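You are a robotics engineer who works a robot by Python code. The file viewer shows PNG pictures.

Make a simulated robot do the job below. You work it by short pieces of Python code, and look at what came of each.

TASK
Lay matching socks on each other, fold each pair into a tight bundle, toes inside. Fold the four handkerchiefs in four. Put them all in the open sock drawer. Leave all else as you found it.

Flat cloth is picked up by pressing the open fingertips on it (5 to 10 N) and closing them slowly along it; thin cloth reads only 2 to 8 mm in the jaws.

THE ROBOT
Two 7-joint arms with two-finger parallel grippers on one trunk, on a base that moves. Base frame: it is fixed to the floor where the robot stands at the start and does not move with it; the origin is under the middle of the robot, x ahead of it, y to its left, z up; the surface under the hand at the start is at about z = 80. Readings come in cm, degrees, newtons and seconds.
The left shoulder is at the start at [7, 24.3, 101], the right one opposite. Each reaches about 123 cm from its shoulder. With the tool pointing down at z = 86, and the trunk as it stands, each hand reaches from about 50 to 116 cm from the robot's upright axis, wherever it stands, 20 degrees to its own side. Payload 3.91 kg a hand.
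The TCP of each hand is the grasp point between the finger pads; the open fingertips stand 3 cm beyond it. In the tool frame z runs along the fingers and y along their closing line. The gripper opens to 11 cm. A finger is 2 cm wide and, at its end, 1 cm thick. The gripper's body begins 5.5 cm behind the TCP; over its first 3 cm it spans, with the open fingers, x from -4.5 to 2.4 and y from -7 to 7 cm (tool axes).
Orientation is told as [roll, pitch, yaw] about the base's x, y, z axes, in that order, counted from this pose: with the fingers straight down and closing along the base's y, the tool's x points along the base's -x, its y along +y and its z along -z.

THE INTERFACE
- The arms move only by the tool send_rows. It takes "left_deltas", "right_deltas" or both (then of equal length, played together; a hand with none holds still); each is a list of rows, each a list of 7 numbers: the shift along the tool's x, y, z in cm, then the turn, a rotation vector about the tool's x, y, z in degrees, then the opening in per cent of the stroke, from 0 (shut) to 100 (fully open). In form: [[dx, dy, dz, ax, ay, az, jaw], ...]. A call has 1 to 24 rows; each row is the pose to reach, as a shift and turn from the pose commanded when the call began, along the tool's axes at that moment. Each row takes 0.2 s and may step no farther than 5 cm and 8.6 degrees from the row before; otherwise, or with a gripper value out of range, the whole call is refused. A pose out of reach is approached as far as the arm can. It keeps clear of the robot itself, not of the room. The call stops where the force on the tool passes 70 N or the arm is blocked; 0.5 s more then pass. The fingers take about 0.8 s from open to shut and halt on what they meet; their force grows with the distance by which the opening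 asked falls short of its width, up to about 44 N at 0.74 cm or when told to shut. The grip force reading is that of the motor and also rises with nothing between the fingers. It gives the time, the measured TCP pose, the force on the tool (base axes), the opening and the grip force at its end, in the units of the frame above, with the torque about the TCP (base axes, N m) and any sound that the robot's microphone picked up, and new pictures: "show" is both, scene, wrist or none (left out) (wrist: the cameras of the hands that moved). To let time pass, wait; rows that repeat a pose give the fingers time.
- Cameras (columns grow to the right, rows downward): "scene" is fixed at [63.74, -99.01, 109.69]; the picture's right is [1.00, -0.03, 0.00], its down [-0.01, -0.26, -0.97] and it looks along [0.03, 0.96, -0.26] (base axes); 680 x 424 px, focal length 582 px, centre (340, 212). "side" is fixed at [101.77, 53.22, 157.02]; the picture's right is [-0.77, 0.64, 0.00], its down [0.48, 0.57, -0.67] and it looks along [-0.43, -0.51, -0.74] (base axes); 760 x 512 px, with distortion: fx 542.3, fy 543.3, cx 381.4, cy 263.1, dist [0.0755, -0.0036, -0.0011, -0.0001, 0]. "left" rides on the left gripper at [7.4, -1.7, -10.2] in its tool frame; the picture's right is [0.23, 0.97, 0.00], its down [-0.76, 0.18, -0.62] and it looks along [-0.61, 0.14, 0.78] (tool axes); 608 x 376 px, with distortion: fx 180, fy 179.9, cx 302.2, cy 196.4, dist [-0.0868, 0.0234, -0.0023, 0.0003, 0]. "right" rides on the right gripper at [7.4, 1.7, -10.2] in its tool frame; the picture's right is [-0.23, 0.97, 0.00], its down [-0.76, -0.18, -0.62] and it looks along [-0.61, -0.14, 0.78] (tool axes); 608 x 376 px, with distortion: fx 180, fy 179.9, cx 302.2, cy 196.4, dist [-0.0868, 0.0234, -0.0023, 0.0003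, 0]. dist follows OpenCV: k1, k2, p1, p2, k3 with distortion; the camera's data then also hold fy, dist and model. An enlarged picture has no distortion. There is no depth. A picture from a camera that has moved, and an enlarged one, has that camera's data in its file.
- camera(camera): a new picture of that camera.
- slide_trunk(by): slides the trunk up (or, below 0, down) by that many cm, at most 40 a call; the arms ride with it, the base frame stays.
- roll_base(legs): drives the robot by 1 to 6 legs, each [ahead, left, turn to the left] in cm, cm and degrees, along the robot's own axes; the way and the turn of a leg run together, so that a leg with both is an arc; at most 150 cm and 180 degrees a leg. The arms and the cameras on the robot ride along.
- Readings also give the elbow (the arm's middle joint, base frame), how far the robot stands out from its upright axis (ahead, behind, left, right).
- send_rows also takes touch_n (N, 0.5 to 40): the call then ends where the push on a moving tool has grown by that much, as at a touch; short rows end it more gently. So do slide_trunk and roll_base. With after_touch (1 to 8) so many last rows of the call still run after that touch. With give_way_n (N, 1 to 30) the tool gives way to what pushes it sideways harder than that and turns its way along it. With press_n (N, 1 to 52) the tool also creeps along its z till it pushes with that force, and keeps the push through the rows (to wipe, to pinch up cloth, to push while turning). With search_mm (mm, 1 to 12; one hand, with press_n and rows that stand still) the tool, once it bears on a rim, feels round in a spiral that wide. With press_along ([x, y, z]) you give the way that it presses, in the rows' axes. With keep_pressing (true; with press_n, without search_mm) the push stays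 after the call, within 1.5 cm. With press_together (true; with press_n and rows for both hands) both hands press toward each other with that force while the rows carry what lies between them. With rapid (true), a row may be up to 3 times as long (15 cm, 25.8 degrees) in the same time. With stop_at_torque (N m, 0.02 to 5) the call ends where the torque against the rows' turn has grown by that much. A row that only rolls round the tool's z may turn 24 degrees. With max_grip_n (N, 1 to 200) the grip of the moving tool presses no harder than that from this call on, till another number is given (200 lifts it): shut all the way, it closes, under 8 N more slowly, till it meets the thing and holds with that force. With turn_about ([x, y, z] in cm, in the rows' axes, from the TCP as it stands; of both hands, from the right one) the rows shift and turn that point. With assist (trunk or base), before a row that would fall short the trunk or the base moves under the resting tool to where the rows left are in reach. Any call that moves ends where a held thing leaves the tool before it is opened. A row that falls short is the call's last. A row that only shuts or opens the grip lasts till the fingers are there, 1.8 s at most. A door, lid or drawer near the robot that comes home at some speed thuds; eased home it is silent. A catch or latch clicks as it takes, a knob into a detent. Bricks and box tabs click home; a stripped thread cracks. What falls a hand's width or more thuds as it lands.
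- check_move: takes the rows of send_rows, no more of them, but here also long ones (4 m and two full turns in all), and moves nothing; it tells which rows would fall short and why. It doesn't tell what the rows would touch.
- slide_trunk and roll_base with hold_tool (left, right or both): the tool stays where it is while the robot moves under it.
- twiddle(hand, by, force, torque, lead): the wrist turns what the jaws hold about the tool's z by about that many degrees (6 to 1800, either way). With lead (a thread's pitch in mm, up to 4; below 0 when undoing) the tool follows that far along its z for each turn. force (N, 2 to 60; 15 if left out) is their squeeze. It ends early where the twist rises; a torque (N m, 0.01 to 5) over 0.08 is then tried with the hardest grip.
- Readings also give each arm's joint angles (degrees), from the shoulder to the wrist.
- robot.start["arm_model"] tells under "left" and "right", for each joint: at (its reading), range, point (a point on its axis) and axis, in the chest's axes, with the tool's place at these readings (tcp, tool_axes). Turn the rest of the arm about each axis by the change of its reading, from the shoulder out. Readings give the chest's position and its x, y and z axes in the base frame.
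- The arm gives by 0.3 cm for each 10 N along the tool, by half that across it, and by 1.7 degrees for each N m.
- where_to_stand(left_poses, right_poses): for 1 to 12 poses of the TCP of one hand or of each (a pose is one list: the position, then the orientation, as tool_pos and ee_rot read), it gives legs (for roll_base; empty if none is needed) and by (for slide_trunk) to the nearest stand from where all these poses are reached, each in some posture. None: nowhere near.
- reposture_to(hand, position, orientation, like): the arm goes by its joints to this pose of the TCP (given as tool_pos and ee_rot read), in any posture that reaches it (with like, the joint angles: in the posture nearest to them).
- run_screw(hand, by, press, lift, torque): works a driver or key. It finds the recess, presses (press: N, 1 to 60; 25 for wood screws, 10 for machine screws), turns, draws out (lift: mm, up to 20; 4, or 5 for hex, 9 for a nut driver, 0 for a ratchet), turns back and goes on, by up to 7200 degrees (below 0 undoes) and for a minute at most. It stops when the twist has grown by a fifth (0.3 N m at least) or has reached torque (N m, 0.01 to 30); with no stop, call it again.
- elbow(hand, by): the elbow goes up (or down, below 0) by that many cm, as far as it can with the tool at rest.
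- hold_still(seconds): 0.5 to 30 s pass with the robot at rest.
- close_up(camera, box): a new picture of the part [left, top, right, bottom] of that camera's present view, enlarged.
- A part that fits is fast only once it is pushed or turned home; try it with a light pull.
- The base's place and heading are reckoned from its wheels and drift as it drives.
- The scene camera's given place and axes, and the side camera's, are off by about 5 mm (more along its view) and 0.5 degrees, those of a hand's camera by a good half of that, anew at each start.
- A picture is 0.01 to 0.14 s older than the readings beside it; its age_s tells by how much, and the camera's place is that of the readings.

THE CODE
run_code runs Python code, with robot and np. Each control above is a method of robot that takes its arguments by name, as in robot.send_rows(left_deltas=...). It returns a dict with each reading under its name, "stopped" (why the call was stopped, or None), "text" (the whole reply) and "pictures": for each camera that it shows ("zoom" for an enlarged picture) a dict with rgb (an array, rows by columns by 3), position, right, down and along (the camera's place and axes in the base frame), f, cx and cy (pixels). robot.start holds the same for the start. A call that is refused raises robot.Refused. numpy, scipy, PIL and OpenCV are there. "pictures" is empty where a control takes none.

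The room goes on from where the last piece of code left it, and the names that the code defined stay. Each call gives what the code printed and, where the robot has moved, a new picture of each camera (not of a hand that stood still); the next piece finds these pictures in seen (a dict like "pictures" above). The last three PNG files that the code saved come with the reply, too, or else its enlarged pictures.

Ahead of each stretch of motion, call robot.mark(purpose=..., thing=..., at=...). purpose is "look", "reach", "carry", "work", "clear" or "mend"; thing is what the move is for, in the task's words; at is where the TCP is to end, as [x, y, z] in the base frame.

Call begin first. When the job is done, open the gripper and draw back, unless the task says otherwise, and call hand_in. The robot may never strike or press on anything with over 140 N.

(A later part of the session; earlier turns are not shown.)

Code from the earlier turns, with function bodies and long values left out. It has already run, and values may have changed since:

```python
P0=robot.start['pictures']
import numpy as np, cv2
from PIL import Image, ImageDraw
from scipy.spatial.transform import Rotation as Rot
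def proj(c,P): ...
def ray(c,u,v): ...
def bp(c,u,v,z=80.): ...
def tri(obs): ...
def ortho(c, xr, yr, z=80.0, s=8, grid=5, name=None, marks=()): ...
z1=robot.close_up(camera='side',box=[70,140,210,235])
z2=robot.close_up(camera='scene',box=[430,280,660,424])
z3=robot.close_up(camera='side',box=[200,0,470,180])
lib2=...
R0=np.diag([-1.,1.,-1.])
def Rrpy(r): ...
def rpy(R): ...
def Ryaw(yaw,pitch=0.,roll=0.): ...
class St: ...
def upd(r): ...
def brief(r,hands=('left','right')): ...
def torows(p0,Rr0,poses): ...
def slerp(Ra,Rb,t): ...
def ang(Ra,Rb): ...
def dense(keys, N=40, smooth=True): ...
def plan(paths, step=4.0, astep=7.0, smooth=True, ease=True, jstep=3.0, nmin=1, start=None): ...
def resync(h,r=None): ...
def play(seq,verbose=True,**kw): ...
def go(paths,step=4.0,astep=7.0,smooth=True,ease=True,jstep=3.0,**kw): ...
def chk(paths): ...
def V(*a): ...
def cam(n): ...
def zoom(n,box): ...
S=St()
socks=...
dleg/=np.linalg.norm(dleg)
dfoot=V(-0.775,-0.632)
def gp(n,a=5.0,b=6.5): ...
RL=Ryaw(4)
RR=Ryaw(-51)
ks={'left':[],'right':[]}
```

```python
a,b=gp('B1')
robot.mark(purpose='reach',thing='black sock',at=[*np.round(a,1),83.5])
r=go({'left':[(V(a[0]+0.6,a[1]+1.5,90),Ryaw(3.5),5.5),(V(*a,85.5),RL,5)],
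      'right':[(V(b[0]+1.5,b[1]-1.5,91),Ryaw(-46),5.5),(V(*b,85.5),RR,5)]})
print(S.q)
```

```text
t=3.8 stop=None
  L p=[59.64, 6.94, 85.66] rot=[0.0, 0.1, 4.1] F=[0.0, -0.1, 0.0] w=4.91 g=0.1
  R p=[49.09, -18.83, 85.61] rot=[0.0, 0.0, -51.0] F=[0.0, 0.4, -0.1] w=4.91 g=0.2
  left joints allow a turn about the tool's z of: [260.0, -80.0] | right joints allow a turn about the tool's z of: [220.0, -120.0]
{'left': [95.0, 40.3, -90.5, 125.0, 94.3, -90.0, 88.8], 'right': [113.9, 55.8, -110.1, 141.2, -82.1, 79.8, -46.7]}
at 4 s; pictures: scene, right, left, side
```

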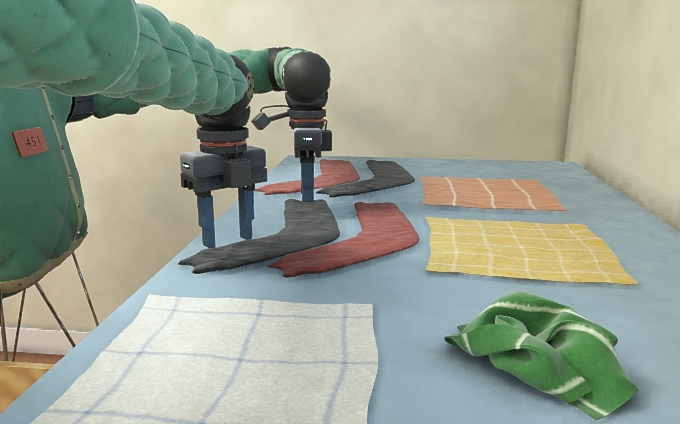

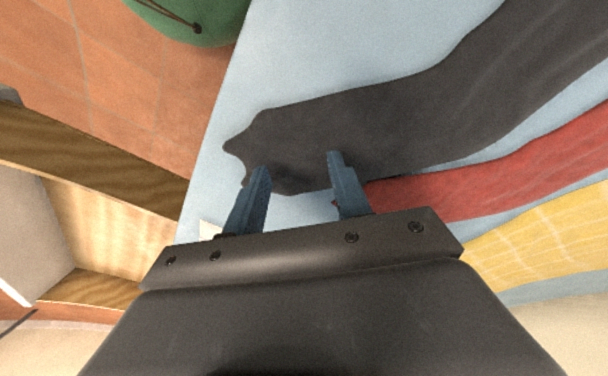

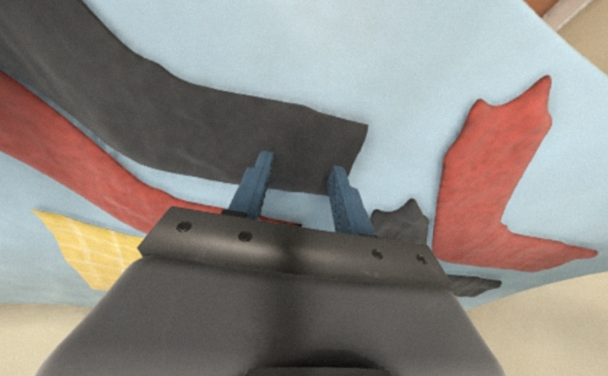

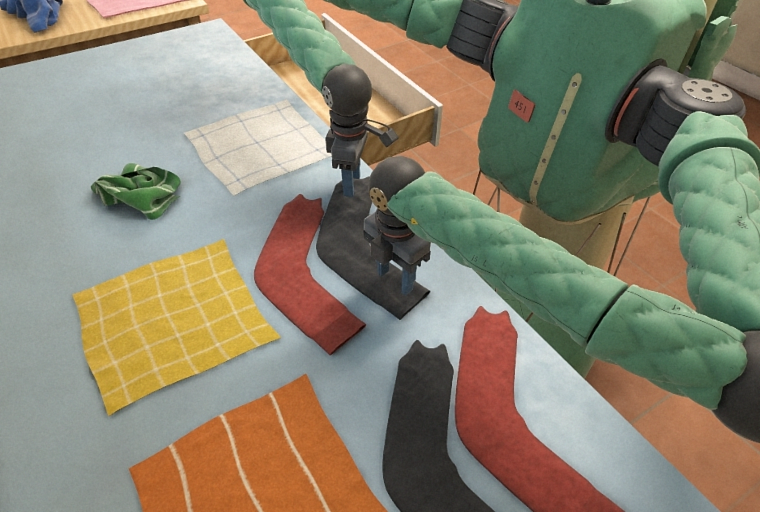

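```python
Pdr=seen['right'].copy()
def hold(h,dz=0,j=None): return (S.cp[h]+V(0,0,dz),S.cR[h],S.cj[h] if j is None else j)
seq={h:[hold(h,-0.7),hold(h,-1.2)]+[hold(h,-1.2)]*4 for h in ('left','right')}
r=play(seq,press_n=7)
print(r['text'])
z=zoom('scene',[160,180,360,300])
```

```text
t=5.5 stop=None
  L p=[59.62, 6.93, 83.21] rot=[0.1, 0.0, 4.1] F=[0.2, -0.3, 5.5] w=4.91 g=0.1
  R p=[49.15, -18.83, 83.25] rot=[0.0, 0.0, -51.0] F=[-0.6, -0.3, 3.5] w=4.91 g=0.0
  left joints allow a turn about the tool's z of: [260.0, -80.0] | right joints allow a turn about the tool's z of: [220.0, -120.0]
t: 5.5
left_tool_pos: [59.62, 6.93, 83.21]
left_ee_rot: [0.1, 0.0, 4.1]
left_force: [0.2, -0.3, 5.5]
left_mean force: [0.29, -0.03, 1.64]
left_ft_torque: [0.06, -0.01, 0.0]
left_width: 4.91
left_grip_force: 0.1
left_joint angles: [93.2, 40.3, -91.5, 125.1, 91.9, -89.0, 88.9]
left_elbow: [50.6, 56.4, 103.4]
right_tool_pos: [49.15, -18.83, 83.25]
right_ee_rot: [0.0, 0.0, -51.0]
right_force: [-0.6, -0.3, 3.5]
right_mean force: [0.13, 0.06, 0.64]
right_ft_torque: [0.02, 0.08, 0.01]
right_width: 4.91
right_grip_force: 0.0
right_joint angles: [111.5, 55.6, -111.1, 141.2, -85.3, 78.8, -46.1]
right_elbow: [38.6, -66.9, 112.1]
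left joints allow a turn about the tool's z of: [260.0, -80.0]
right joints allow a turn about the tool's z of: [220.0, -120.0]
trunk travel left (down, up): [-45.5, 48.5]
robot x, y, heading: [-0.0, 0.01, -0.2]
stands out: [64.0, 27.0, 64.0, 76.0]
chest position: [0.8, -0.09, 101.03]
chest axes: [[1.0, 0.0, -0.0079], [0.0, 1.0, 0.0009], [0.0079, -0.0009, 1.0]]
at 6 s; pictures: scene, right, left, side, 013_zoom.png
```

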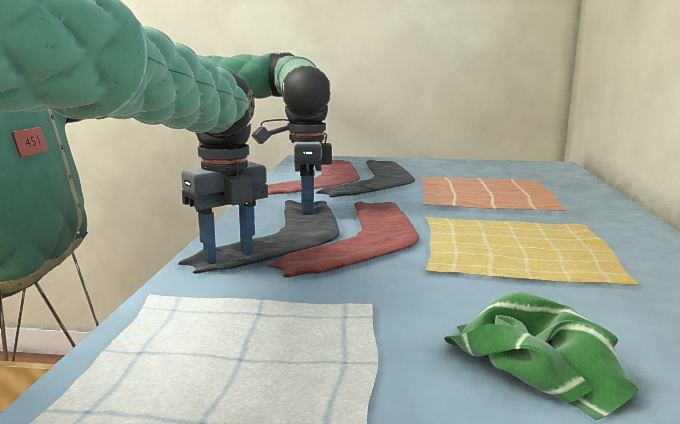

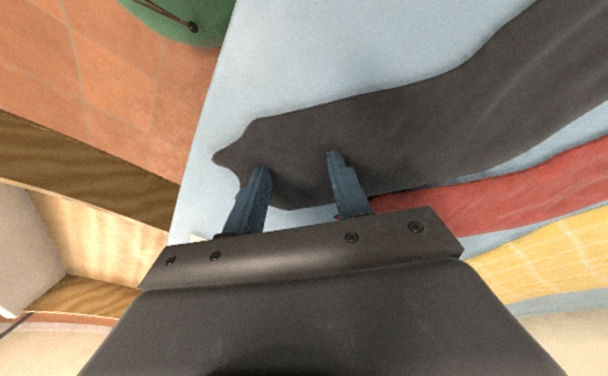

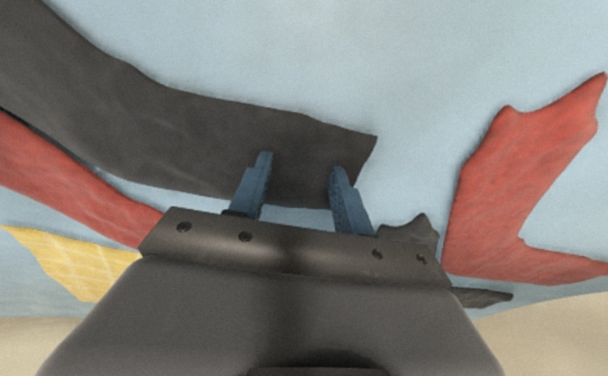

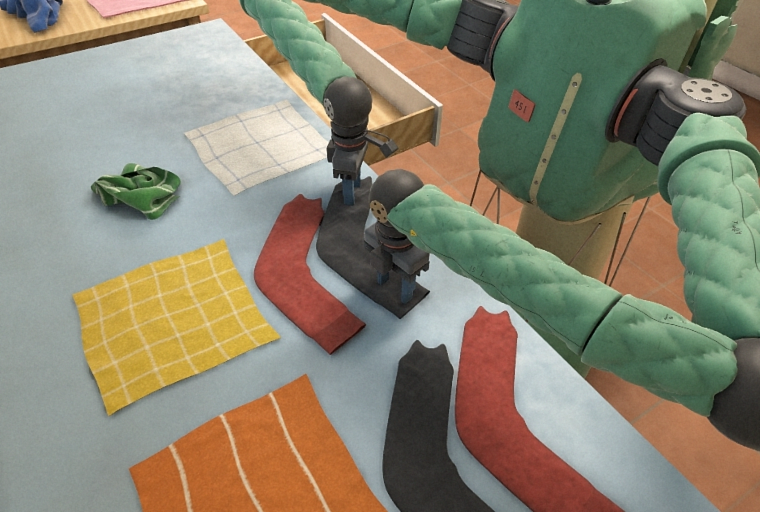

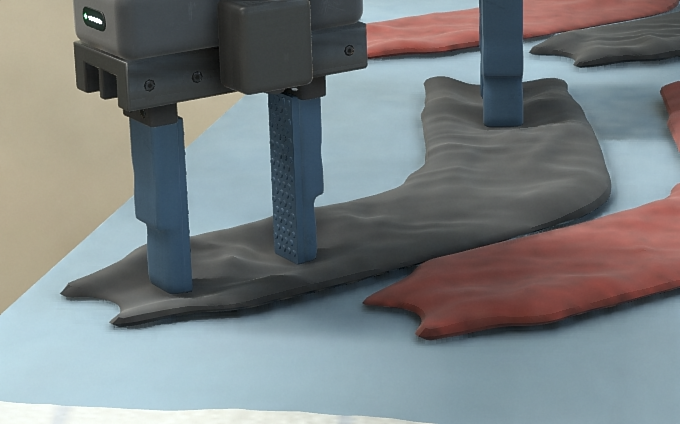

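```python
js=[5,5,4.4,3.8,3.2,2.6,2.0,1.4,0,0]
seq={h:[hold(h,0,j) for j in js] for h in ('left','right')}
r=play(seq,press_n=7)
z=zoom('scene',[160,180,360,300])
```

```text
t=8.2 stop=None
  L p=[59.63, 6.87, 83.21] rot=[0.1, 0.0, 4.1] F=[-0.3, -2.1, 6.7] w=0.31 g=44.0
  R p=[49.18, -18.77, 83.23] rot=[0.1, 0.2, -51.0] F=[0.2, 2.0, 6.9] w=0.31 g=44.3
  left joints allow a turn about the tool's z of: [260.0, -80.0] | right joints allow a turn about the tool's z of: [220.0, -120.0]
at 8 s; pictures: scene, right, left, side, 016_zoom.png
```

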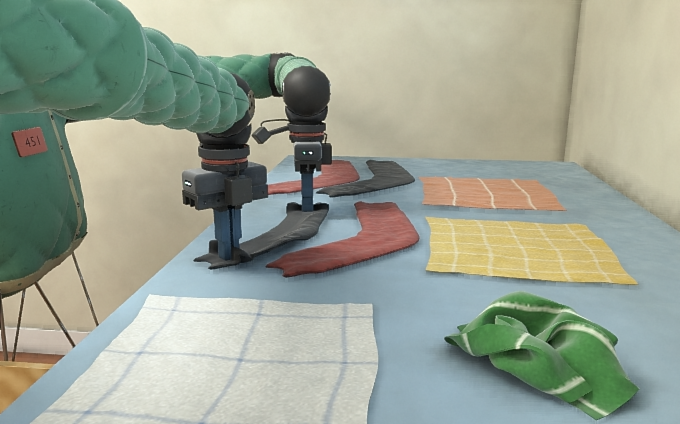

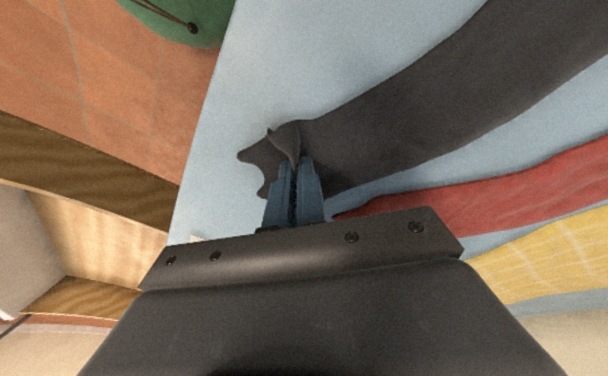

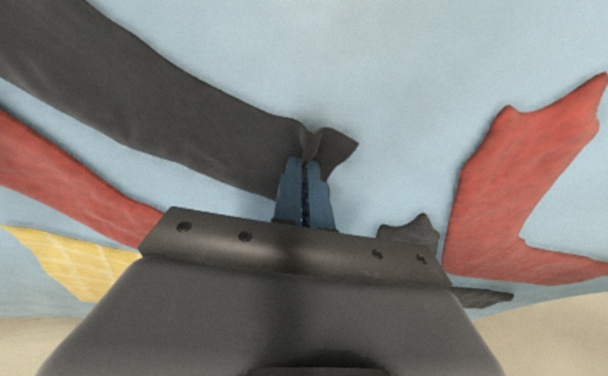

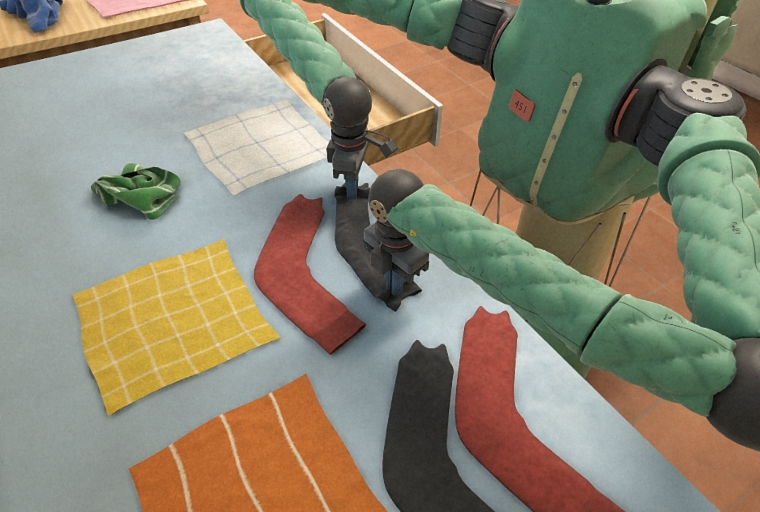

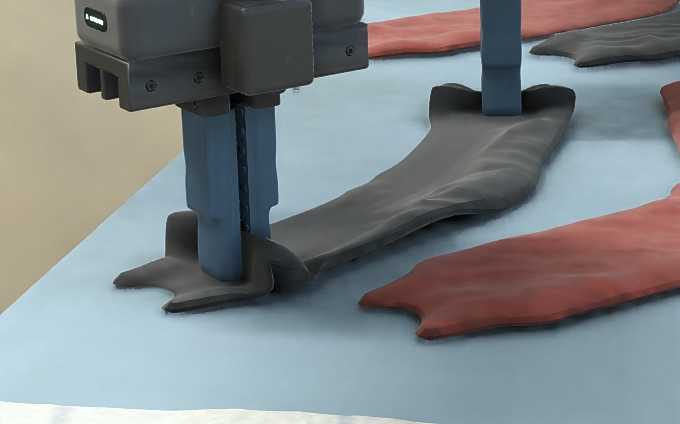

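```python
perp=V(0.926,-0.377)
def gin(n,d=2.35):
    a,b=gp(n); return a+d*dleg,b-d*dfoot
a0,b0=gin('B1'); a1,b1=gin('B2')
a1h,b1h=a1+4*perp,b1+4*perp
robot.mark(purpose='carry',thing='black sock',at=[*np.round(a1,1),84.5])
def path(p0,p1,R): return [(V(*p0,88),R,0),(V(*(p0+.12*(p1-p0)),96),R,0),(V(*(p0+.55*(p1-p0)),99),R,0),(V(*p1,97),R,0)]
r=go({'left':path(a0,a1h,RL),'right':path(b0,b1h,RR)},step=3.5)
z=zoom('scene',[240,90,460,230])
```

```text
t=13.0 stop=None
  L p=[81.99, 45.59, 96.77] rot=[-0.1, 0.0, 4.0] F=[0.2, -0.1, 0.1] w=0.31 g=44.5
  R p=[73.13, 23.04, 96.84] rot=[0.1, -0.3, -51.0] F=[-0.2, 0.2, -0.2] w=0.31 g=44.6
  left joints allow a turn about the tool's z of: [200.0, -130.0] | right joints allow a turn about the tool's z of: [250.0, -120.0]
at 13 s; pictures: scene, right, left, side, 019_zoom.png
```

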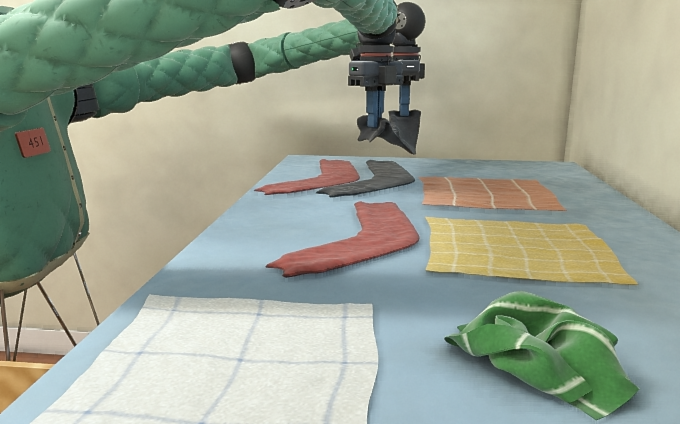

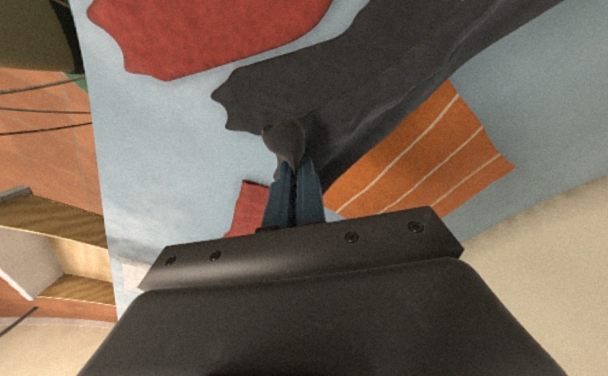

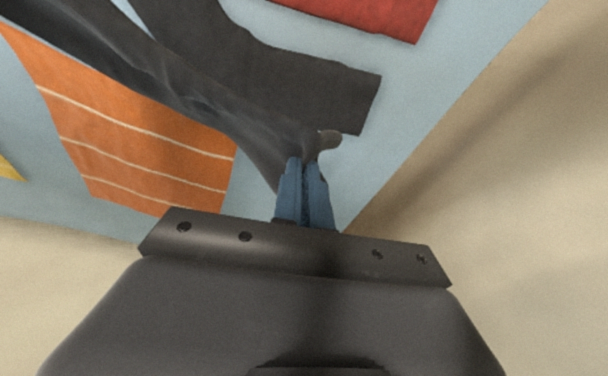

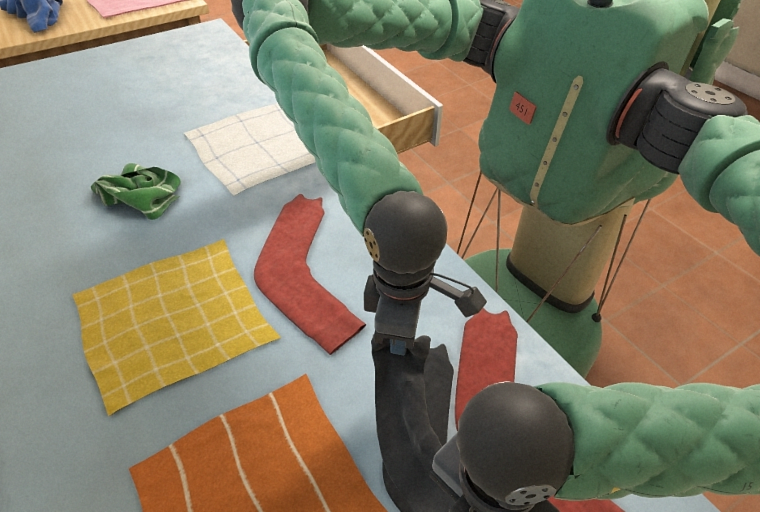

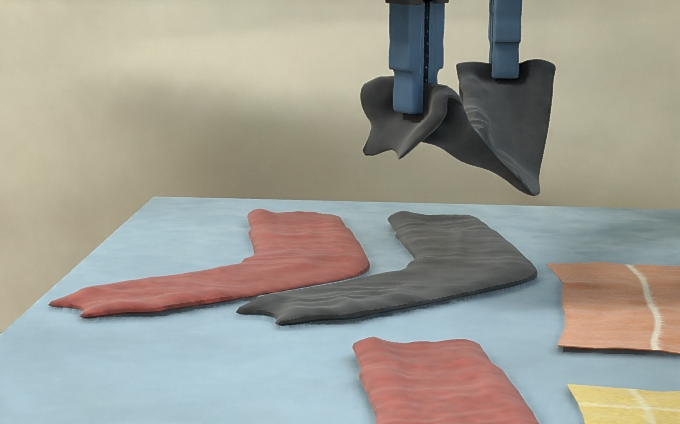

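```python
a=ortho(seen['left'],(45,95),(10,65),z=80.7,s=12,marks=[*socks['B2'],*socks['R2']])
b=ortho(seen['right'],(45,95),(10,65),z=80.7,s=12,marks=[*socks['B2'],*socks['R2']])
Image.fromarray(np.hstack([a,b])).save('a.png')
d=ray(z,533,194); p=z['position']; print(p+d*(33-p[1])/d[1])
d=ray(z,535,275); print(p+d*(33-p[1])/d[1])
print(proj(z,V(81.99,45.59,93.77)),proj(z,V(73.13,23.04,93.84)))
```

```text
[84.10069609 33.         87.57205934]
[84.46293876 33.         81.30209237]
[486.96098376  93.46147673] [399.43886934 128.76738334]
at 13 s; pictures: a.png
```

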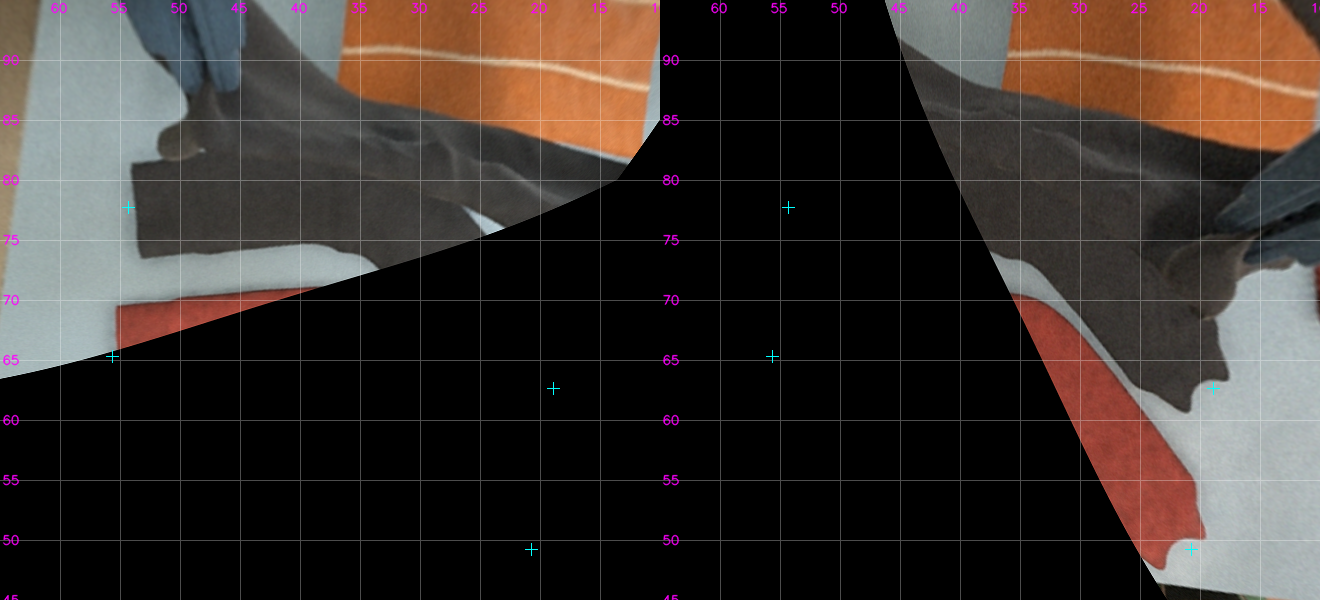

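```python
socks['B2']=(V(77.5,53.9),V(62.4,19.1)); socks['R2']=(V(65.3,55.3),V(48.9,21.0))
a1,b1=gin('B2')
def lay(p,out,R,zf=84.4): return [(V(*(p+4.7*perp),91.5),R,0),(V(*(p+2.4*perp+0.5*out),88.8),R,0),(V(*(p+0.5*perp+0.9*out),86.5),R,0),(V(*p,zf),R,0)]
r=go({'left':lay(a1,-dleg,RL),'right':lay(b1,dfoot,RR)},step=1.6)
z=zoom('scene',[270,120,460,220])
z2=zoom('side',[340,300,560,512])
```

```text
t=15.8 stop=None
  L p=[78.05, 46.62, 84.2] rot=[-0.1, 0.0, 4.0] F=[0.0, 0.0, 0.5] w=0.31 g=44.0
  R p=[69.23, 24.69, 84.16] rot=[0.0, -0.3, -51.0] F=[0.0, 0.1, 0.5] w=0.31 g=43.5
  left joints allow a turn about the tool's z of: [210.0, -130.0] | right joints allow a turn about the tool's z of: [240.0, -120.0]
at 16 s; pictures: scene, right, left, side, 022_zoom.png, 023_zoom.png
```

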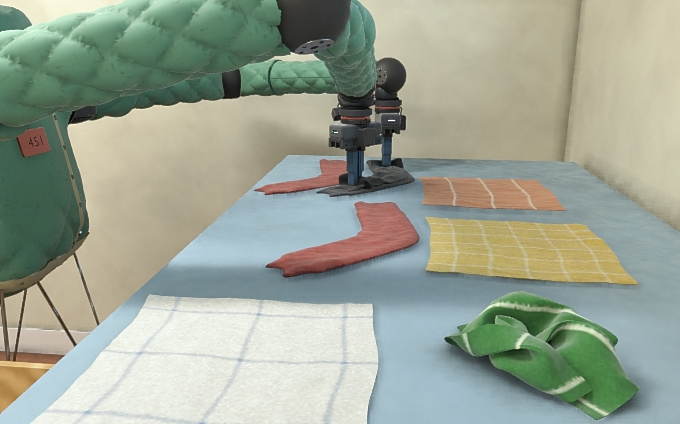

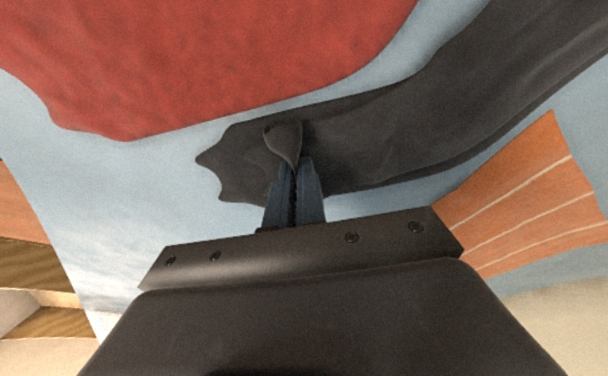

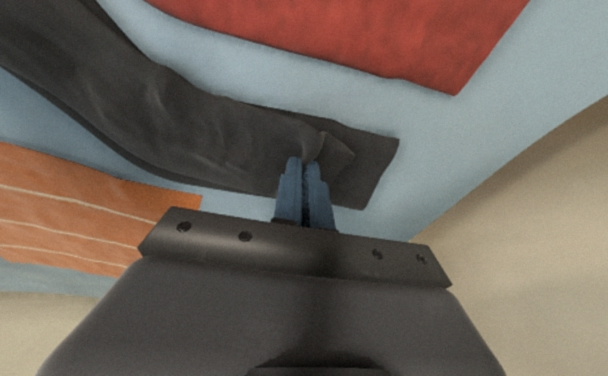

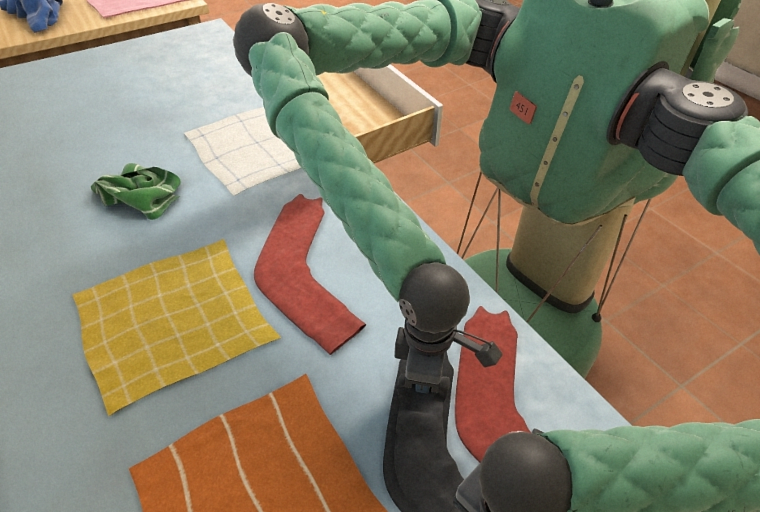

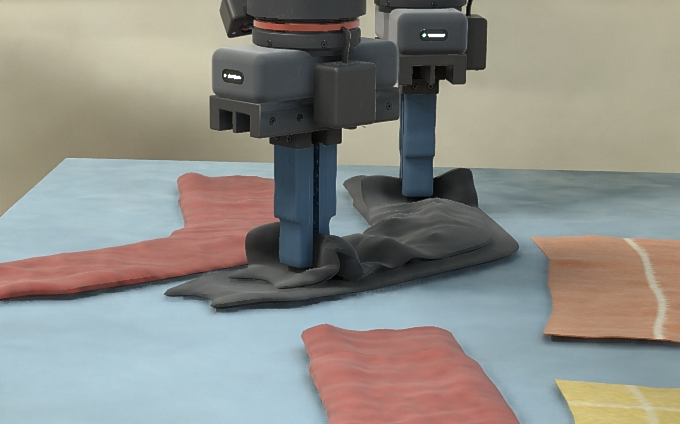

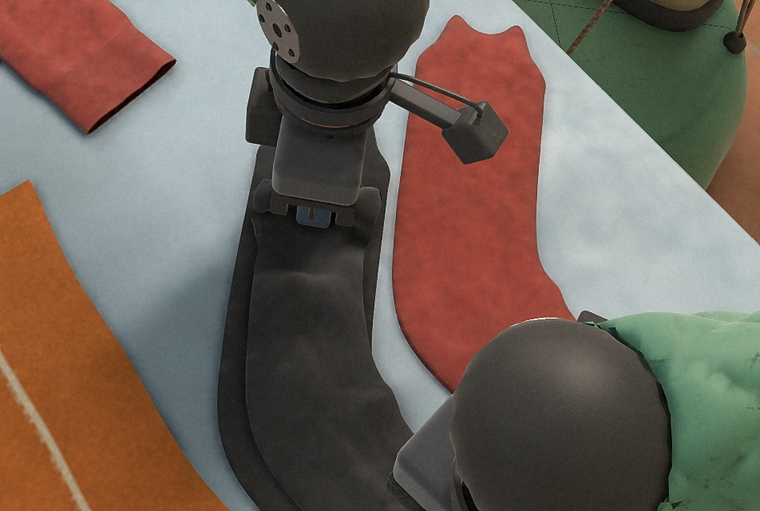

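```python
robot.mark(purpose='clear',thing='black socks',at=[*np.round(gp('B2')[0],1),88])
a,b=gp('B2'); 
seq=plan({'left':[(V(*a,84.5),RL,5)],'right':[(V(*b,84.5),RR,5)]},jstep=0.8,ease=False)
for h in seq: seq[h].append(seq[h][-1])
a2,b2=gp('R2')
st={h:seq[h][-1] for h in seq}
s2=plan({'left':[(V(*a,87),RL,5),(V(*((a+a2)/2),89),RL,5),(V(*a2,86),RL,5)],'right':[(V(*b,87),RR,5),(V(*((b+b2)/2),89),RR,5),(V(*b2,86),RR,5)]},start=st,step=3)
r=play(seq)
robot.mark(purpose='reach',thing='red sock',at=[*np.round(a2,1),83.3])
r=play(s2)
z=zoom('scene',[240,120,440,220])
z2=zoom('side',[340,300,560,512])
```

```text
t=18.2 stop=None
  L p=[77.95, 48.95, 84.37] rot=[-0.4, -0.2, 4.1] F=[0.2, -0.2, 0.1] w=4.99 g=0.1
  R p=[67.43, 23.2, 84.31] rot=[-0.2, -0.4, -51.0] F=[0.1, 0.0, 0.0] w=5.02 g=0.0
  left joints allow a turn about the tool's z of: [200.0, -130.0] | right joints allow a turn about the tool's z of: [240.0, -130.0]
t=20.2 stop=None
  L p=[65.73, 50.31, 85.88] rot=[0.0, -0.2, 4.1] F=[0.1, -0.4, 0.3] w=4.99 g=0.1
  R p=[53.93, 25.08, 85.72] rot=[-0.1, -0.4, -51.1] F=[-0.1, 0.3, -0.1] w=5.02 g=0.0
  left joints allow a turn about the tool's z of: [210.0, -130.0] | right joints allow a turn about the tool's z of: [220.0, -140.0]
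at 20 s; pictures: scene, right, left, side, 027_zoom.png, 028_zoom.png
```

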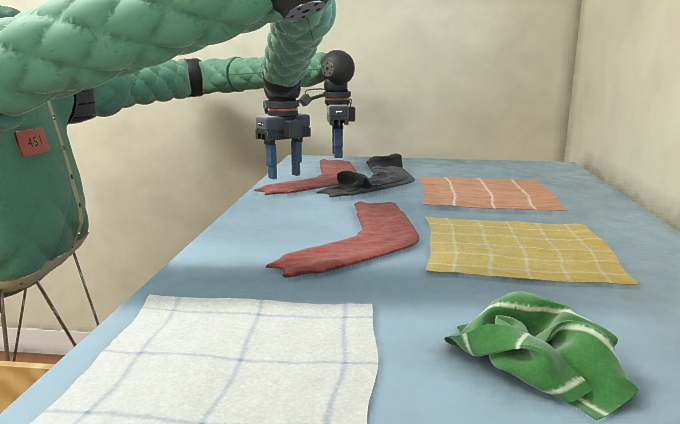

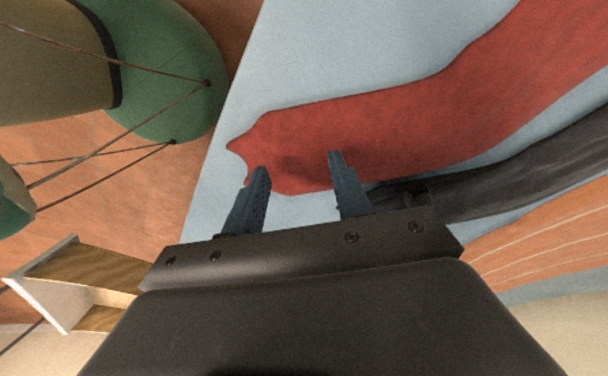

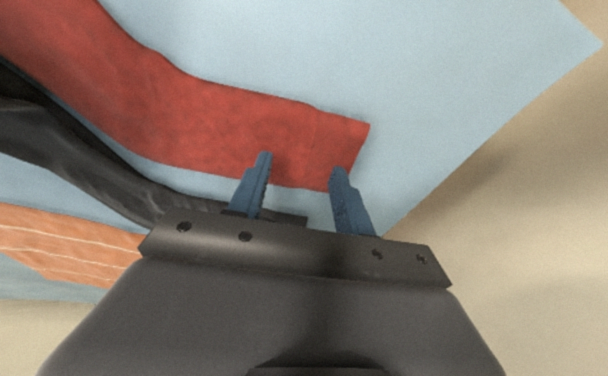

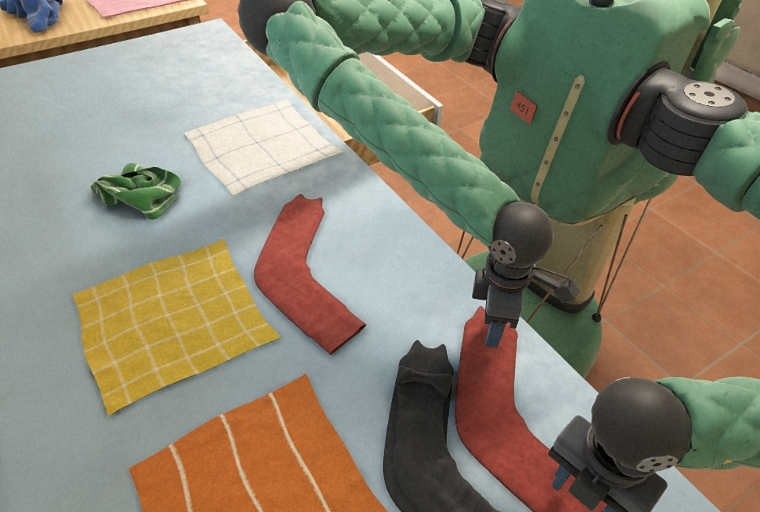

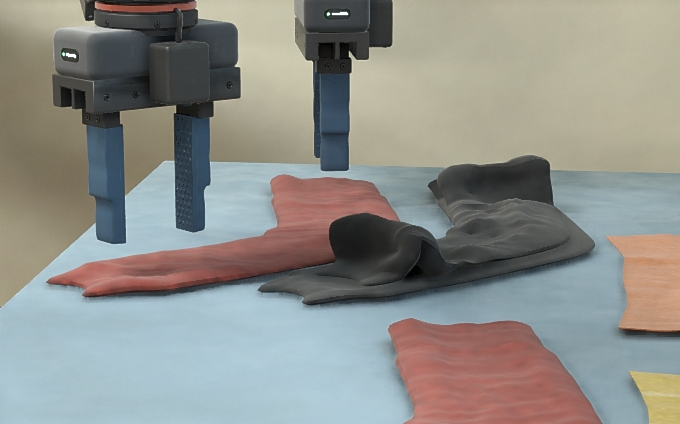

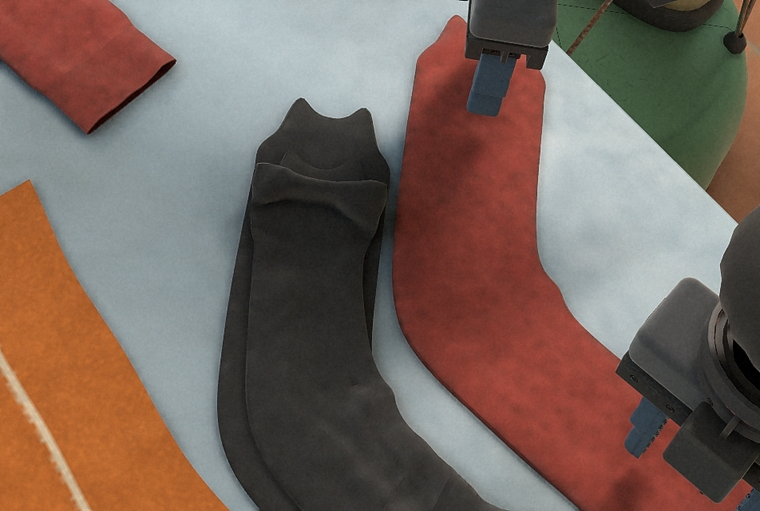

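```python
def pinch(spec,w=4.0,zs=83.6,force=7,dw=0.6,wait=3):
    # spec: {hand:(centre xy, R, inward unit xy or None)}; descend, press and close; the finger on the inward side stays put
    seq={}
    for h,(c,R,inw) in spec.items():
        seq[h]=None
    s1=plan({h:[(V(*c,zs),R,w)] for h,(c,R,inw) in spec.items()},step=1.3,ease=False)
    play(s1,verbose=False)
    js=list(np.arange(w-dw,1.19,-dw))+[0]
    for h,(c,R,inw) in spec.items():
        inw=V(0,0) if inw is None else inw
        rows=[(V(*c,zs),R,w)]*wait
        for j in js: rows.append((V(*(c+inw*(w-max(j,0.3))/2),zs),R,j))
        rows.append(rows[-1])
        seq[h]=rows
    return play(seq,press_n=force)
a2,b2=gp('R2')
r=pinch({'left':(a2,RL,dleg),'right':(b2,RR,-dfoot)},w=4.0,zs=83.5,wait=4)
z=zoom('scene',[240,120,440,220])
```

```text
t=23.4 stop=None
  L p=[65.85, 48.51, 83.2] rot=[-0.2, -0.3, 4.0] F=[0.9, 1.7, 7.9] w=0.31 g=43.8
  R p=[55.3, 26.18, 83.24] rot=[-0.3, -0.3, -51.0] F=[-1.5, -0.9, 5.9] w=0.31 g=43.8
  left joints allow a turn about the tool's z of: [210.0, -130.0] | right joints allow a turn about the tool's z of: [220.0, -140.0]
at 23 s; pictures: scene, right, left, side, 032_zoom.png
```

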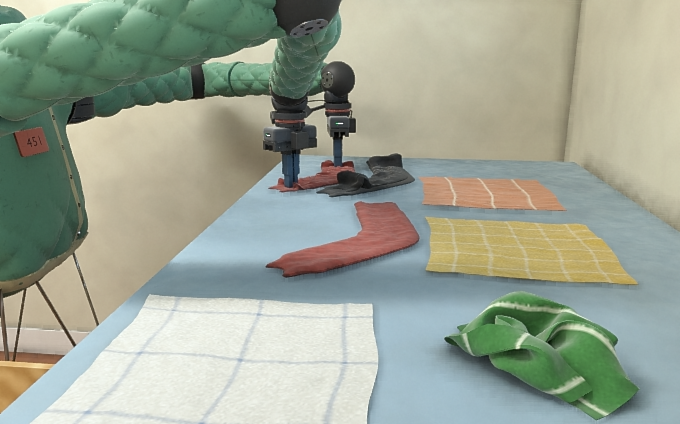

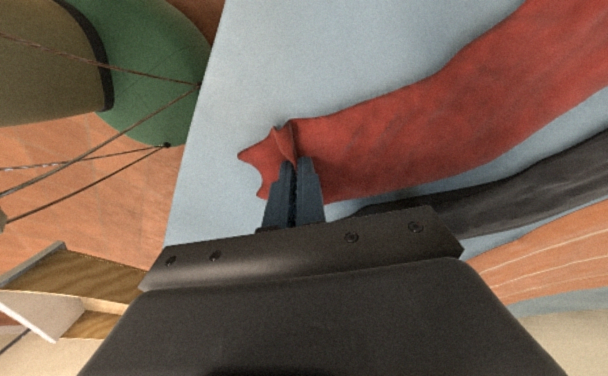

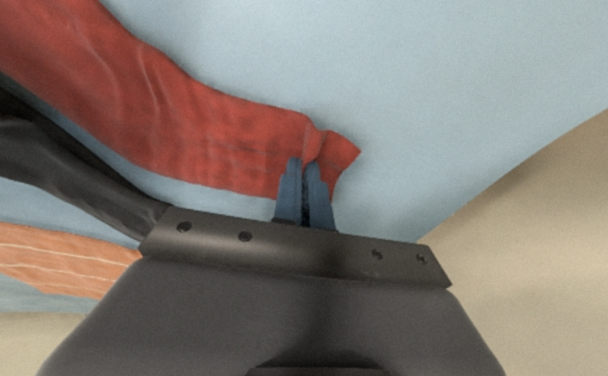

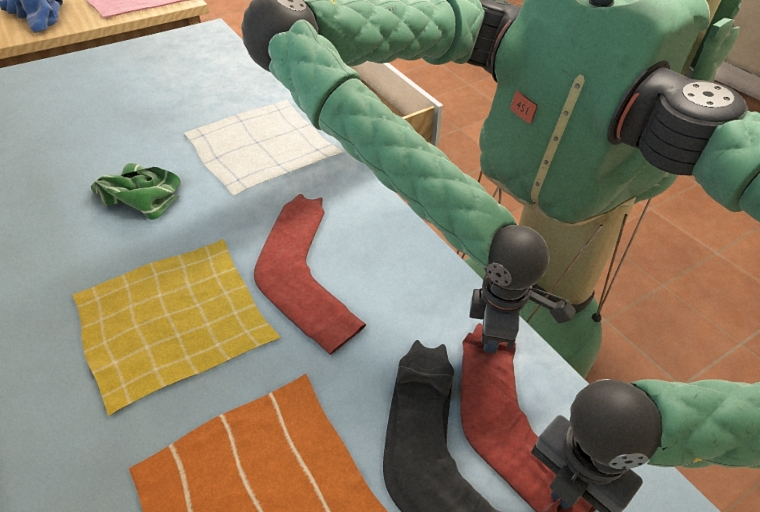

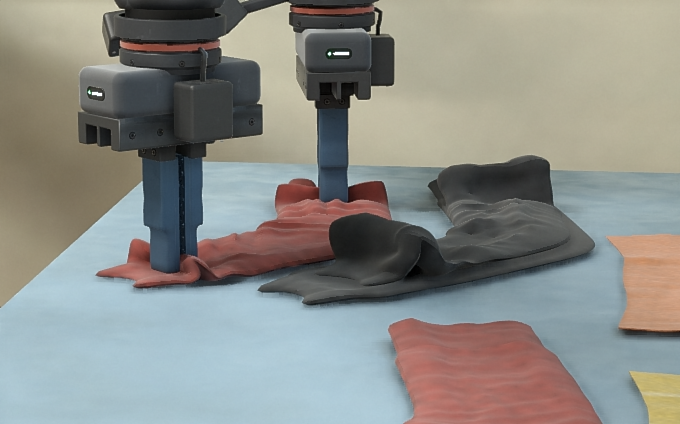

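```python
a0,b0=gin('R2',1.85); a1,b1=gin('R1',1.75)
robot.mark(purpose='carry',thing='red sock',at=[*np.round(a1,1),84])
def carry(p0,p1,out,R):
    ph=p1+6.2*perp
    return [(V(*p0,88),R,0),(V(*(p0+.1*(ph-p0)),95),R,0),(V(*(p0+.5*(ph-p0)),97),R,0),(V(*(p0+.93*(ph-p0)),95.5),R,0),(V(*ph,92.5),R,0)]
def lay(p,out,R,zf=84.0): return [(V(*(p+5.8*perp),90.8),R,0),(V(*(p+3.2*perp+0.4*out),88.2),R,0),(V(*(p+0.8*perp+0.7*out),86.2),R,0),(V(*p,zf),R,0)]
s1=plan({'left':carry(a0,a1,-dleg,RL),'right':carry(b0,b1,dfoot,RR)},step=3.5)
s2=plan({'left':lay(a1,-dleg,RL),'right':lay(b1,dfoot,RR)},step=1.5,start={h:s1[h][-1] for h in s1})
r=play(s1)
z=zoom('scene',[240,110,460,290])
r=play(s2)
z=zoom('scene',[240,170,460,290])
z2=zoom('side',[230,160,450,370])
```

```text
t=28.4 stop=None
  L p=[79.09, 0.81, 92.27] rot=[0.0, 0.2, 4.1] F=[0.2, -0.2, 0.1] w=0.31 g=43.9
  R p=[68.82, -21.49, 92.21] rot=[0.2, 0.1, -51.0] F=[0.1, 0.0, 0.0] w=0.31 g=44.0
  left joints allow a turn about the tool's z of: [240.0, -100.0] | right joints allow a turn about the tool's z of: [250.0, -100.0]
t=30.9 stop=None
  L p=[73.31, 3.11, 83.85] rot=[0.1, 0.2, 4.1] F=[0.0, 0.2, 0.4] w=0.31 g=44.5
  R p=[63.12, -19.07, 83.77] rot=[0.2, 0.1, -51.0] F=[0.1, -0.4, 1.1] w=0.31 g=44.1
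  left joints allow a turn about the tool's z of: [240.0, -90.0] | right joints allow a turn about the tool's z of: [230.0, -110.0]
at 31 s; pictures: scene, right, left, side, 035_zoom.png, 037_zoom.png, 038_zoom.png
```

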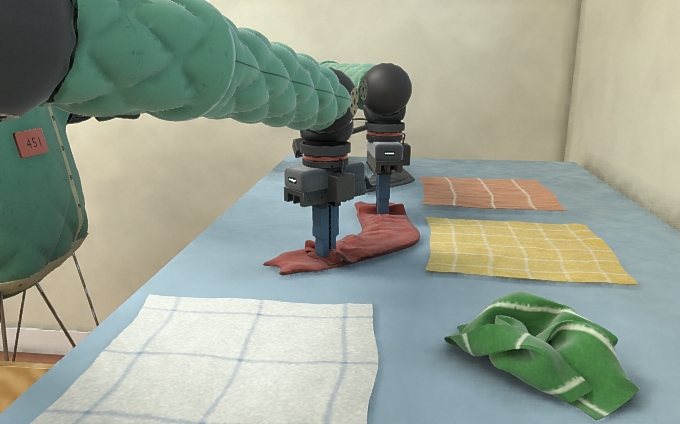

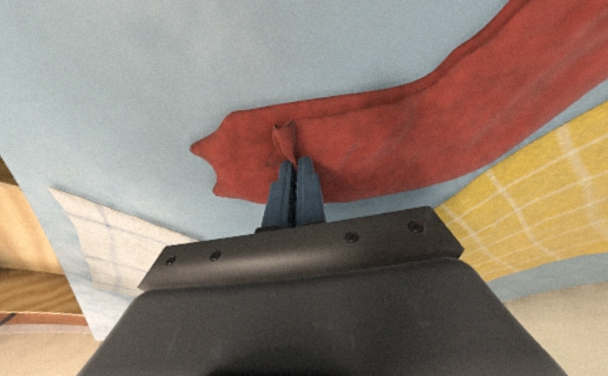

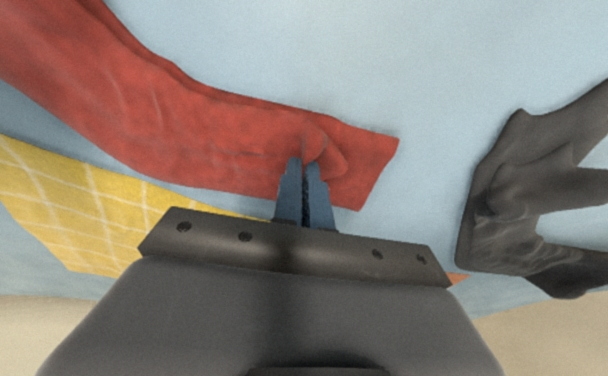

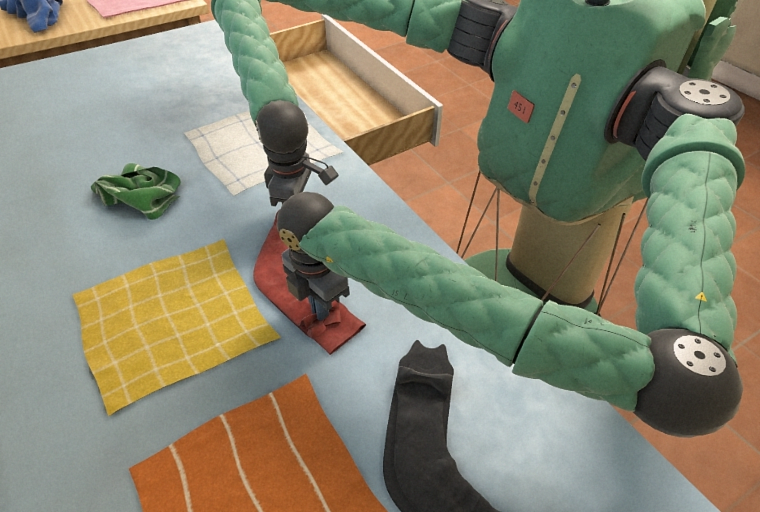

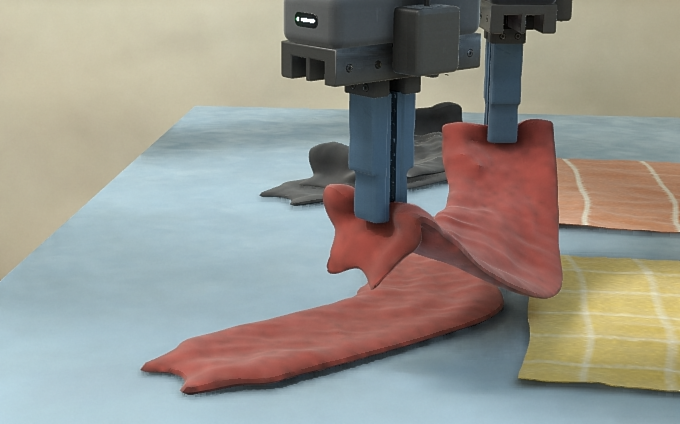

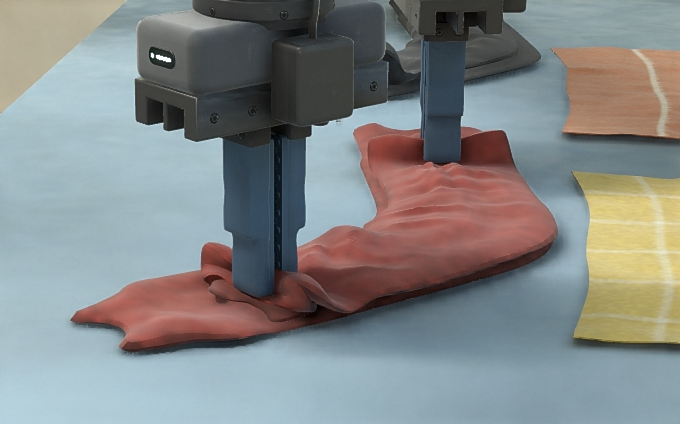

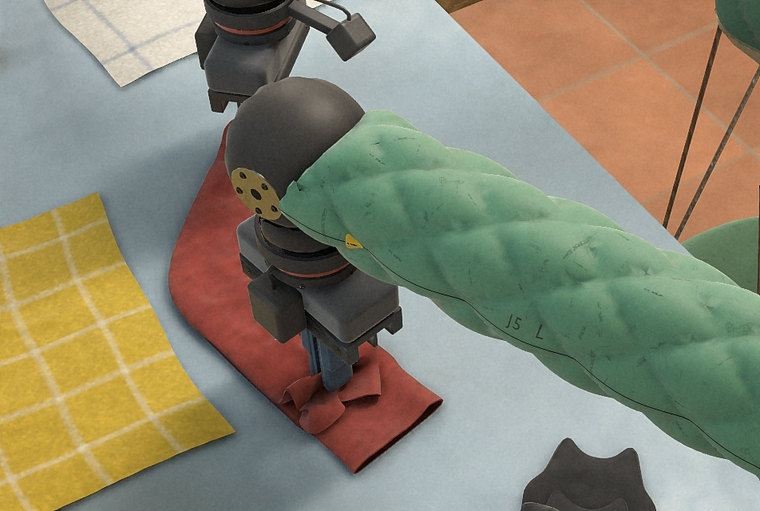

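```python
def unpinch(spec,w=4.6,force=4,dw=0.6,wait=3,dz=-0.3,extra=0.):
    # spec {hand: outward unit xy or None}
    js=list(np.arange(1.3,w-0.29,dw))+[w]; seq={}
    for h,out in spec.items():
        out=V(0,0) if out is None else out
        c=S.cp[h]+V(0,0,dz);R=S.cR[h]
        rows=[(c,R,0)]*wait
        for j in js: rows.append((c+V(*(out*((j-0.3)/2+extra*j/w)),0),R,j))
        rows.append(rows[-1]); seq[h]=rows
    return play(seq,press_n=force)
robot.mark(purpose='clear',thing='red socks',at=[73.2,5.3,83.5])
r=unpinch({'left':-dleg,'right':dfoot},w=4.6,force=4)
z=zoom('scene',[240,170,460,290])
z2=zoom('side',[230,160,450,370])
```

```text
t=34.0 stop=None
  L p=[73.2, 5.22, 83.47] rot=[0.1, 0.1, 3.9] F=[0.1, -2.0, 3.3] w=4.55 g=0.1
  R p=[61.5, -20.43, 83.48] rot=[0.5, 0.2, -50.9] F=[0.4, 1.1, 4.2] w=4.66 g=0.8
  left joints allow a turn about the tool's z of: [240.0, -90.0] | right joints allow a turn about the tool's z of: [230.0, -110.0]
at 34 s; pictures: scene, right, left, side, 041_zoom.png, 042_zoom.png
```

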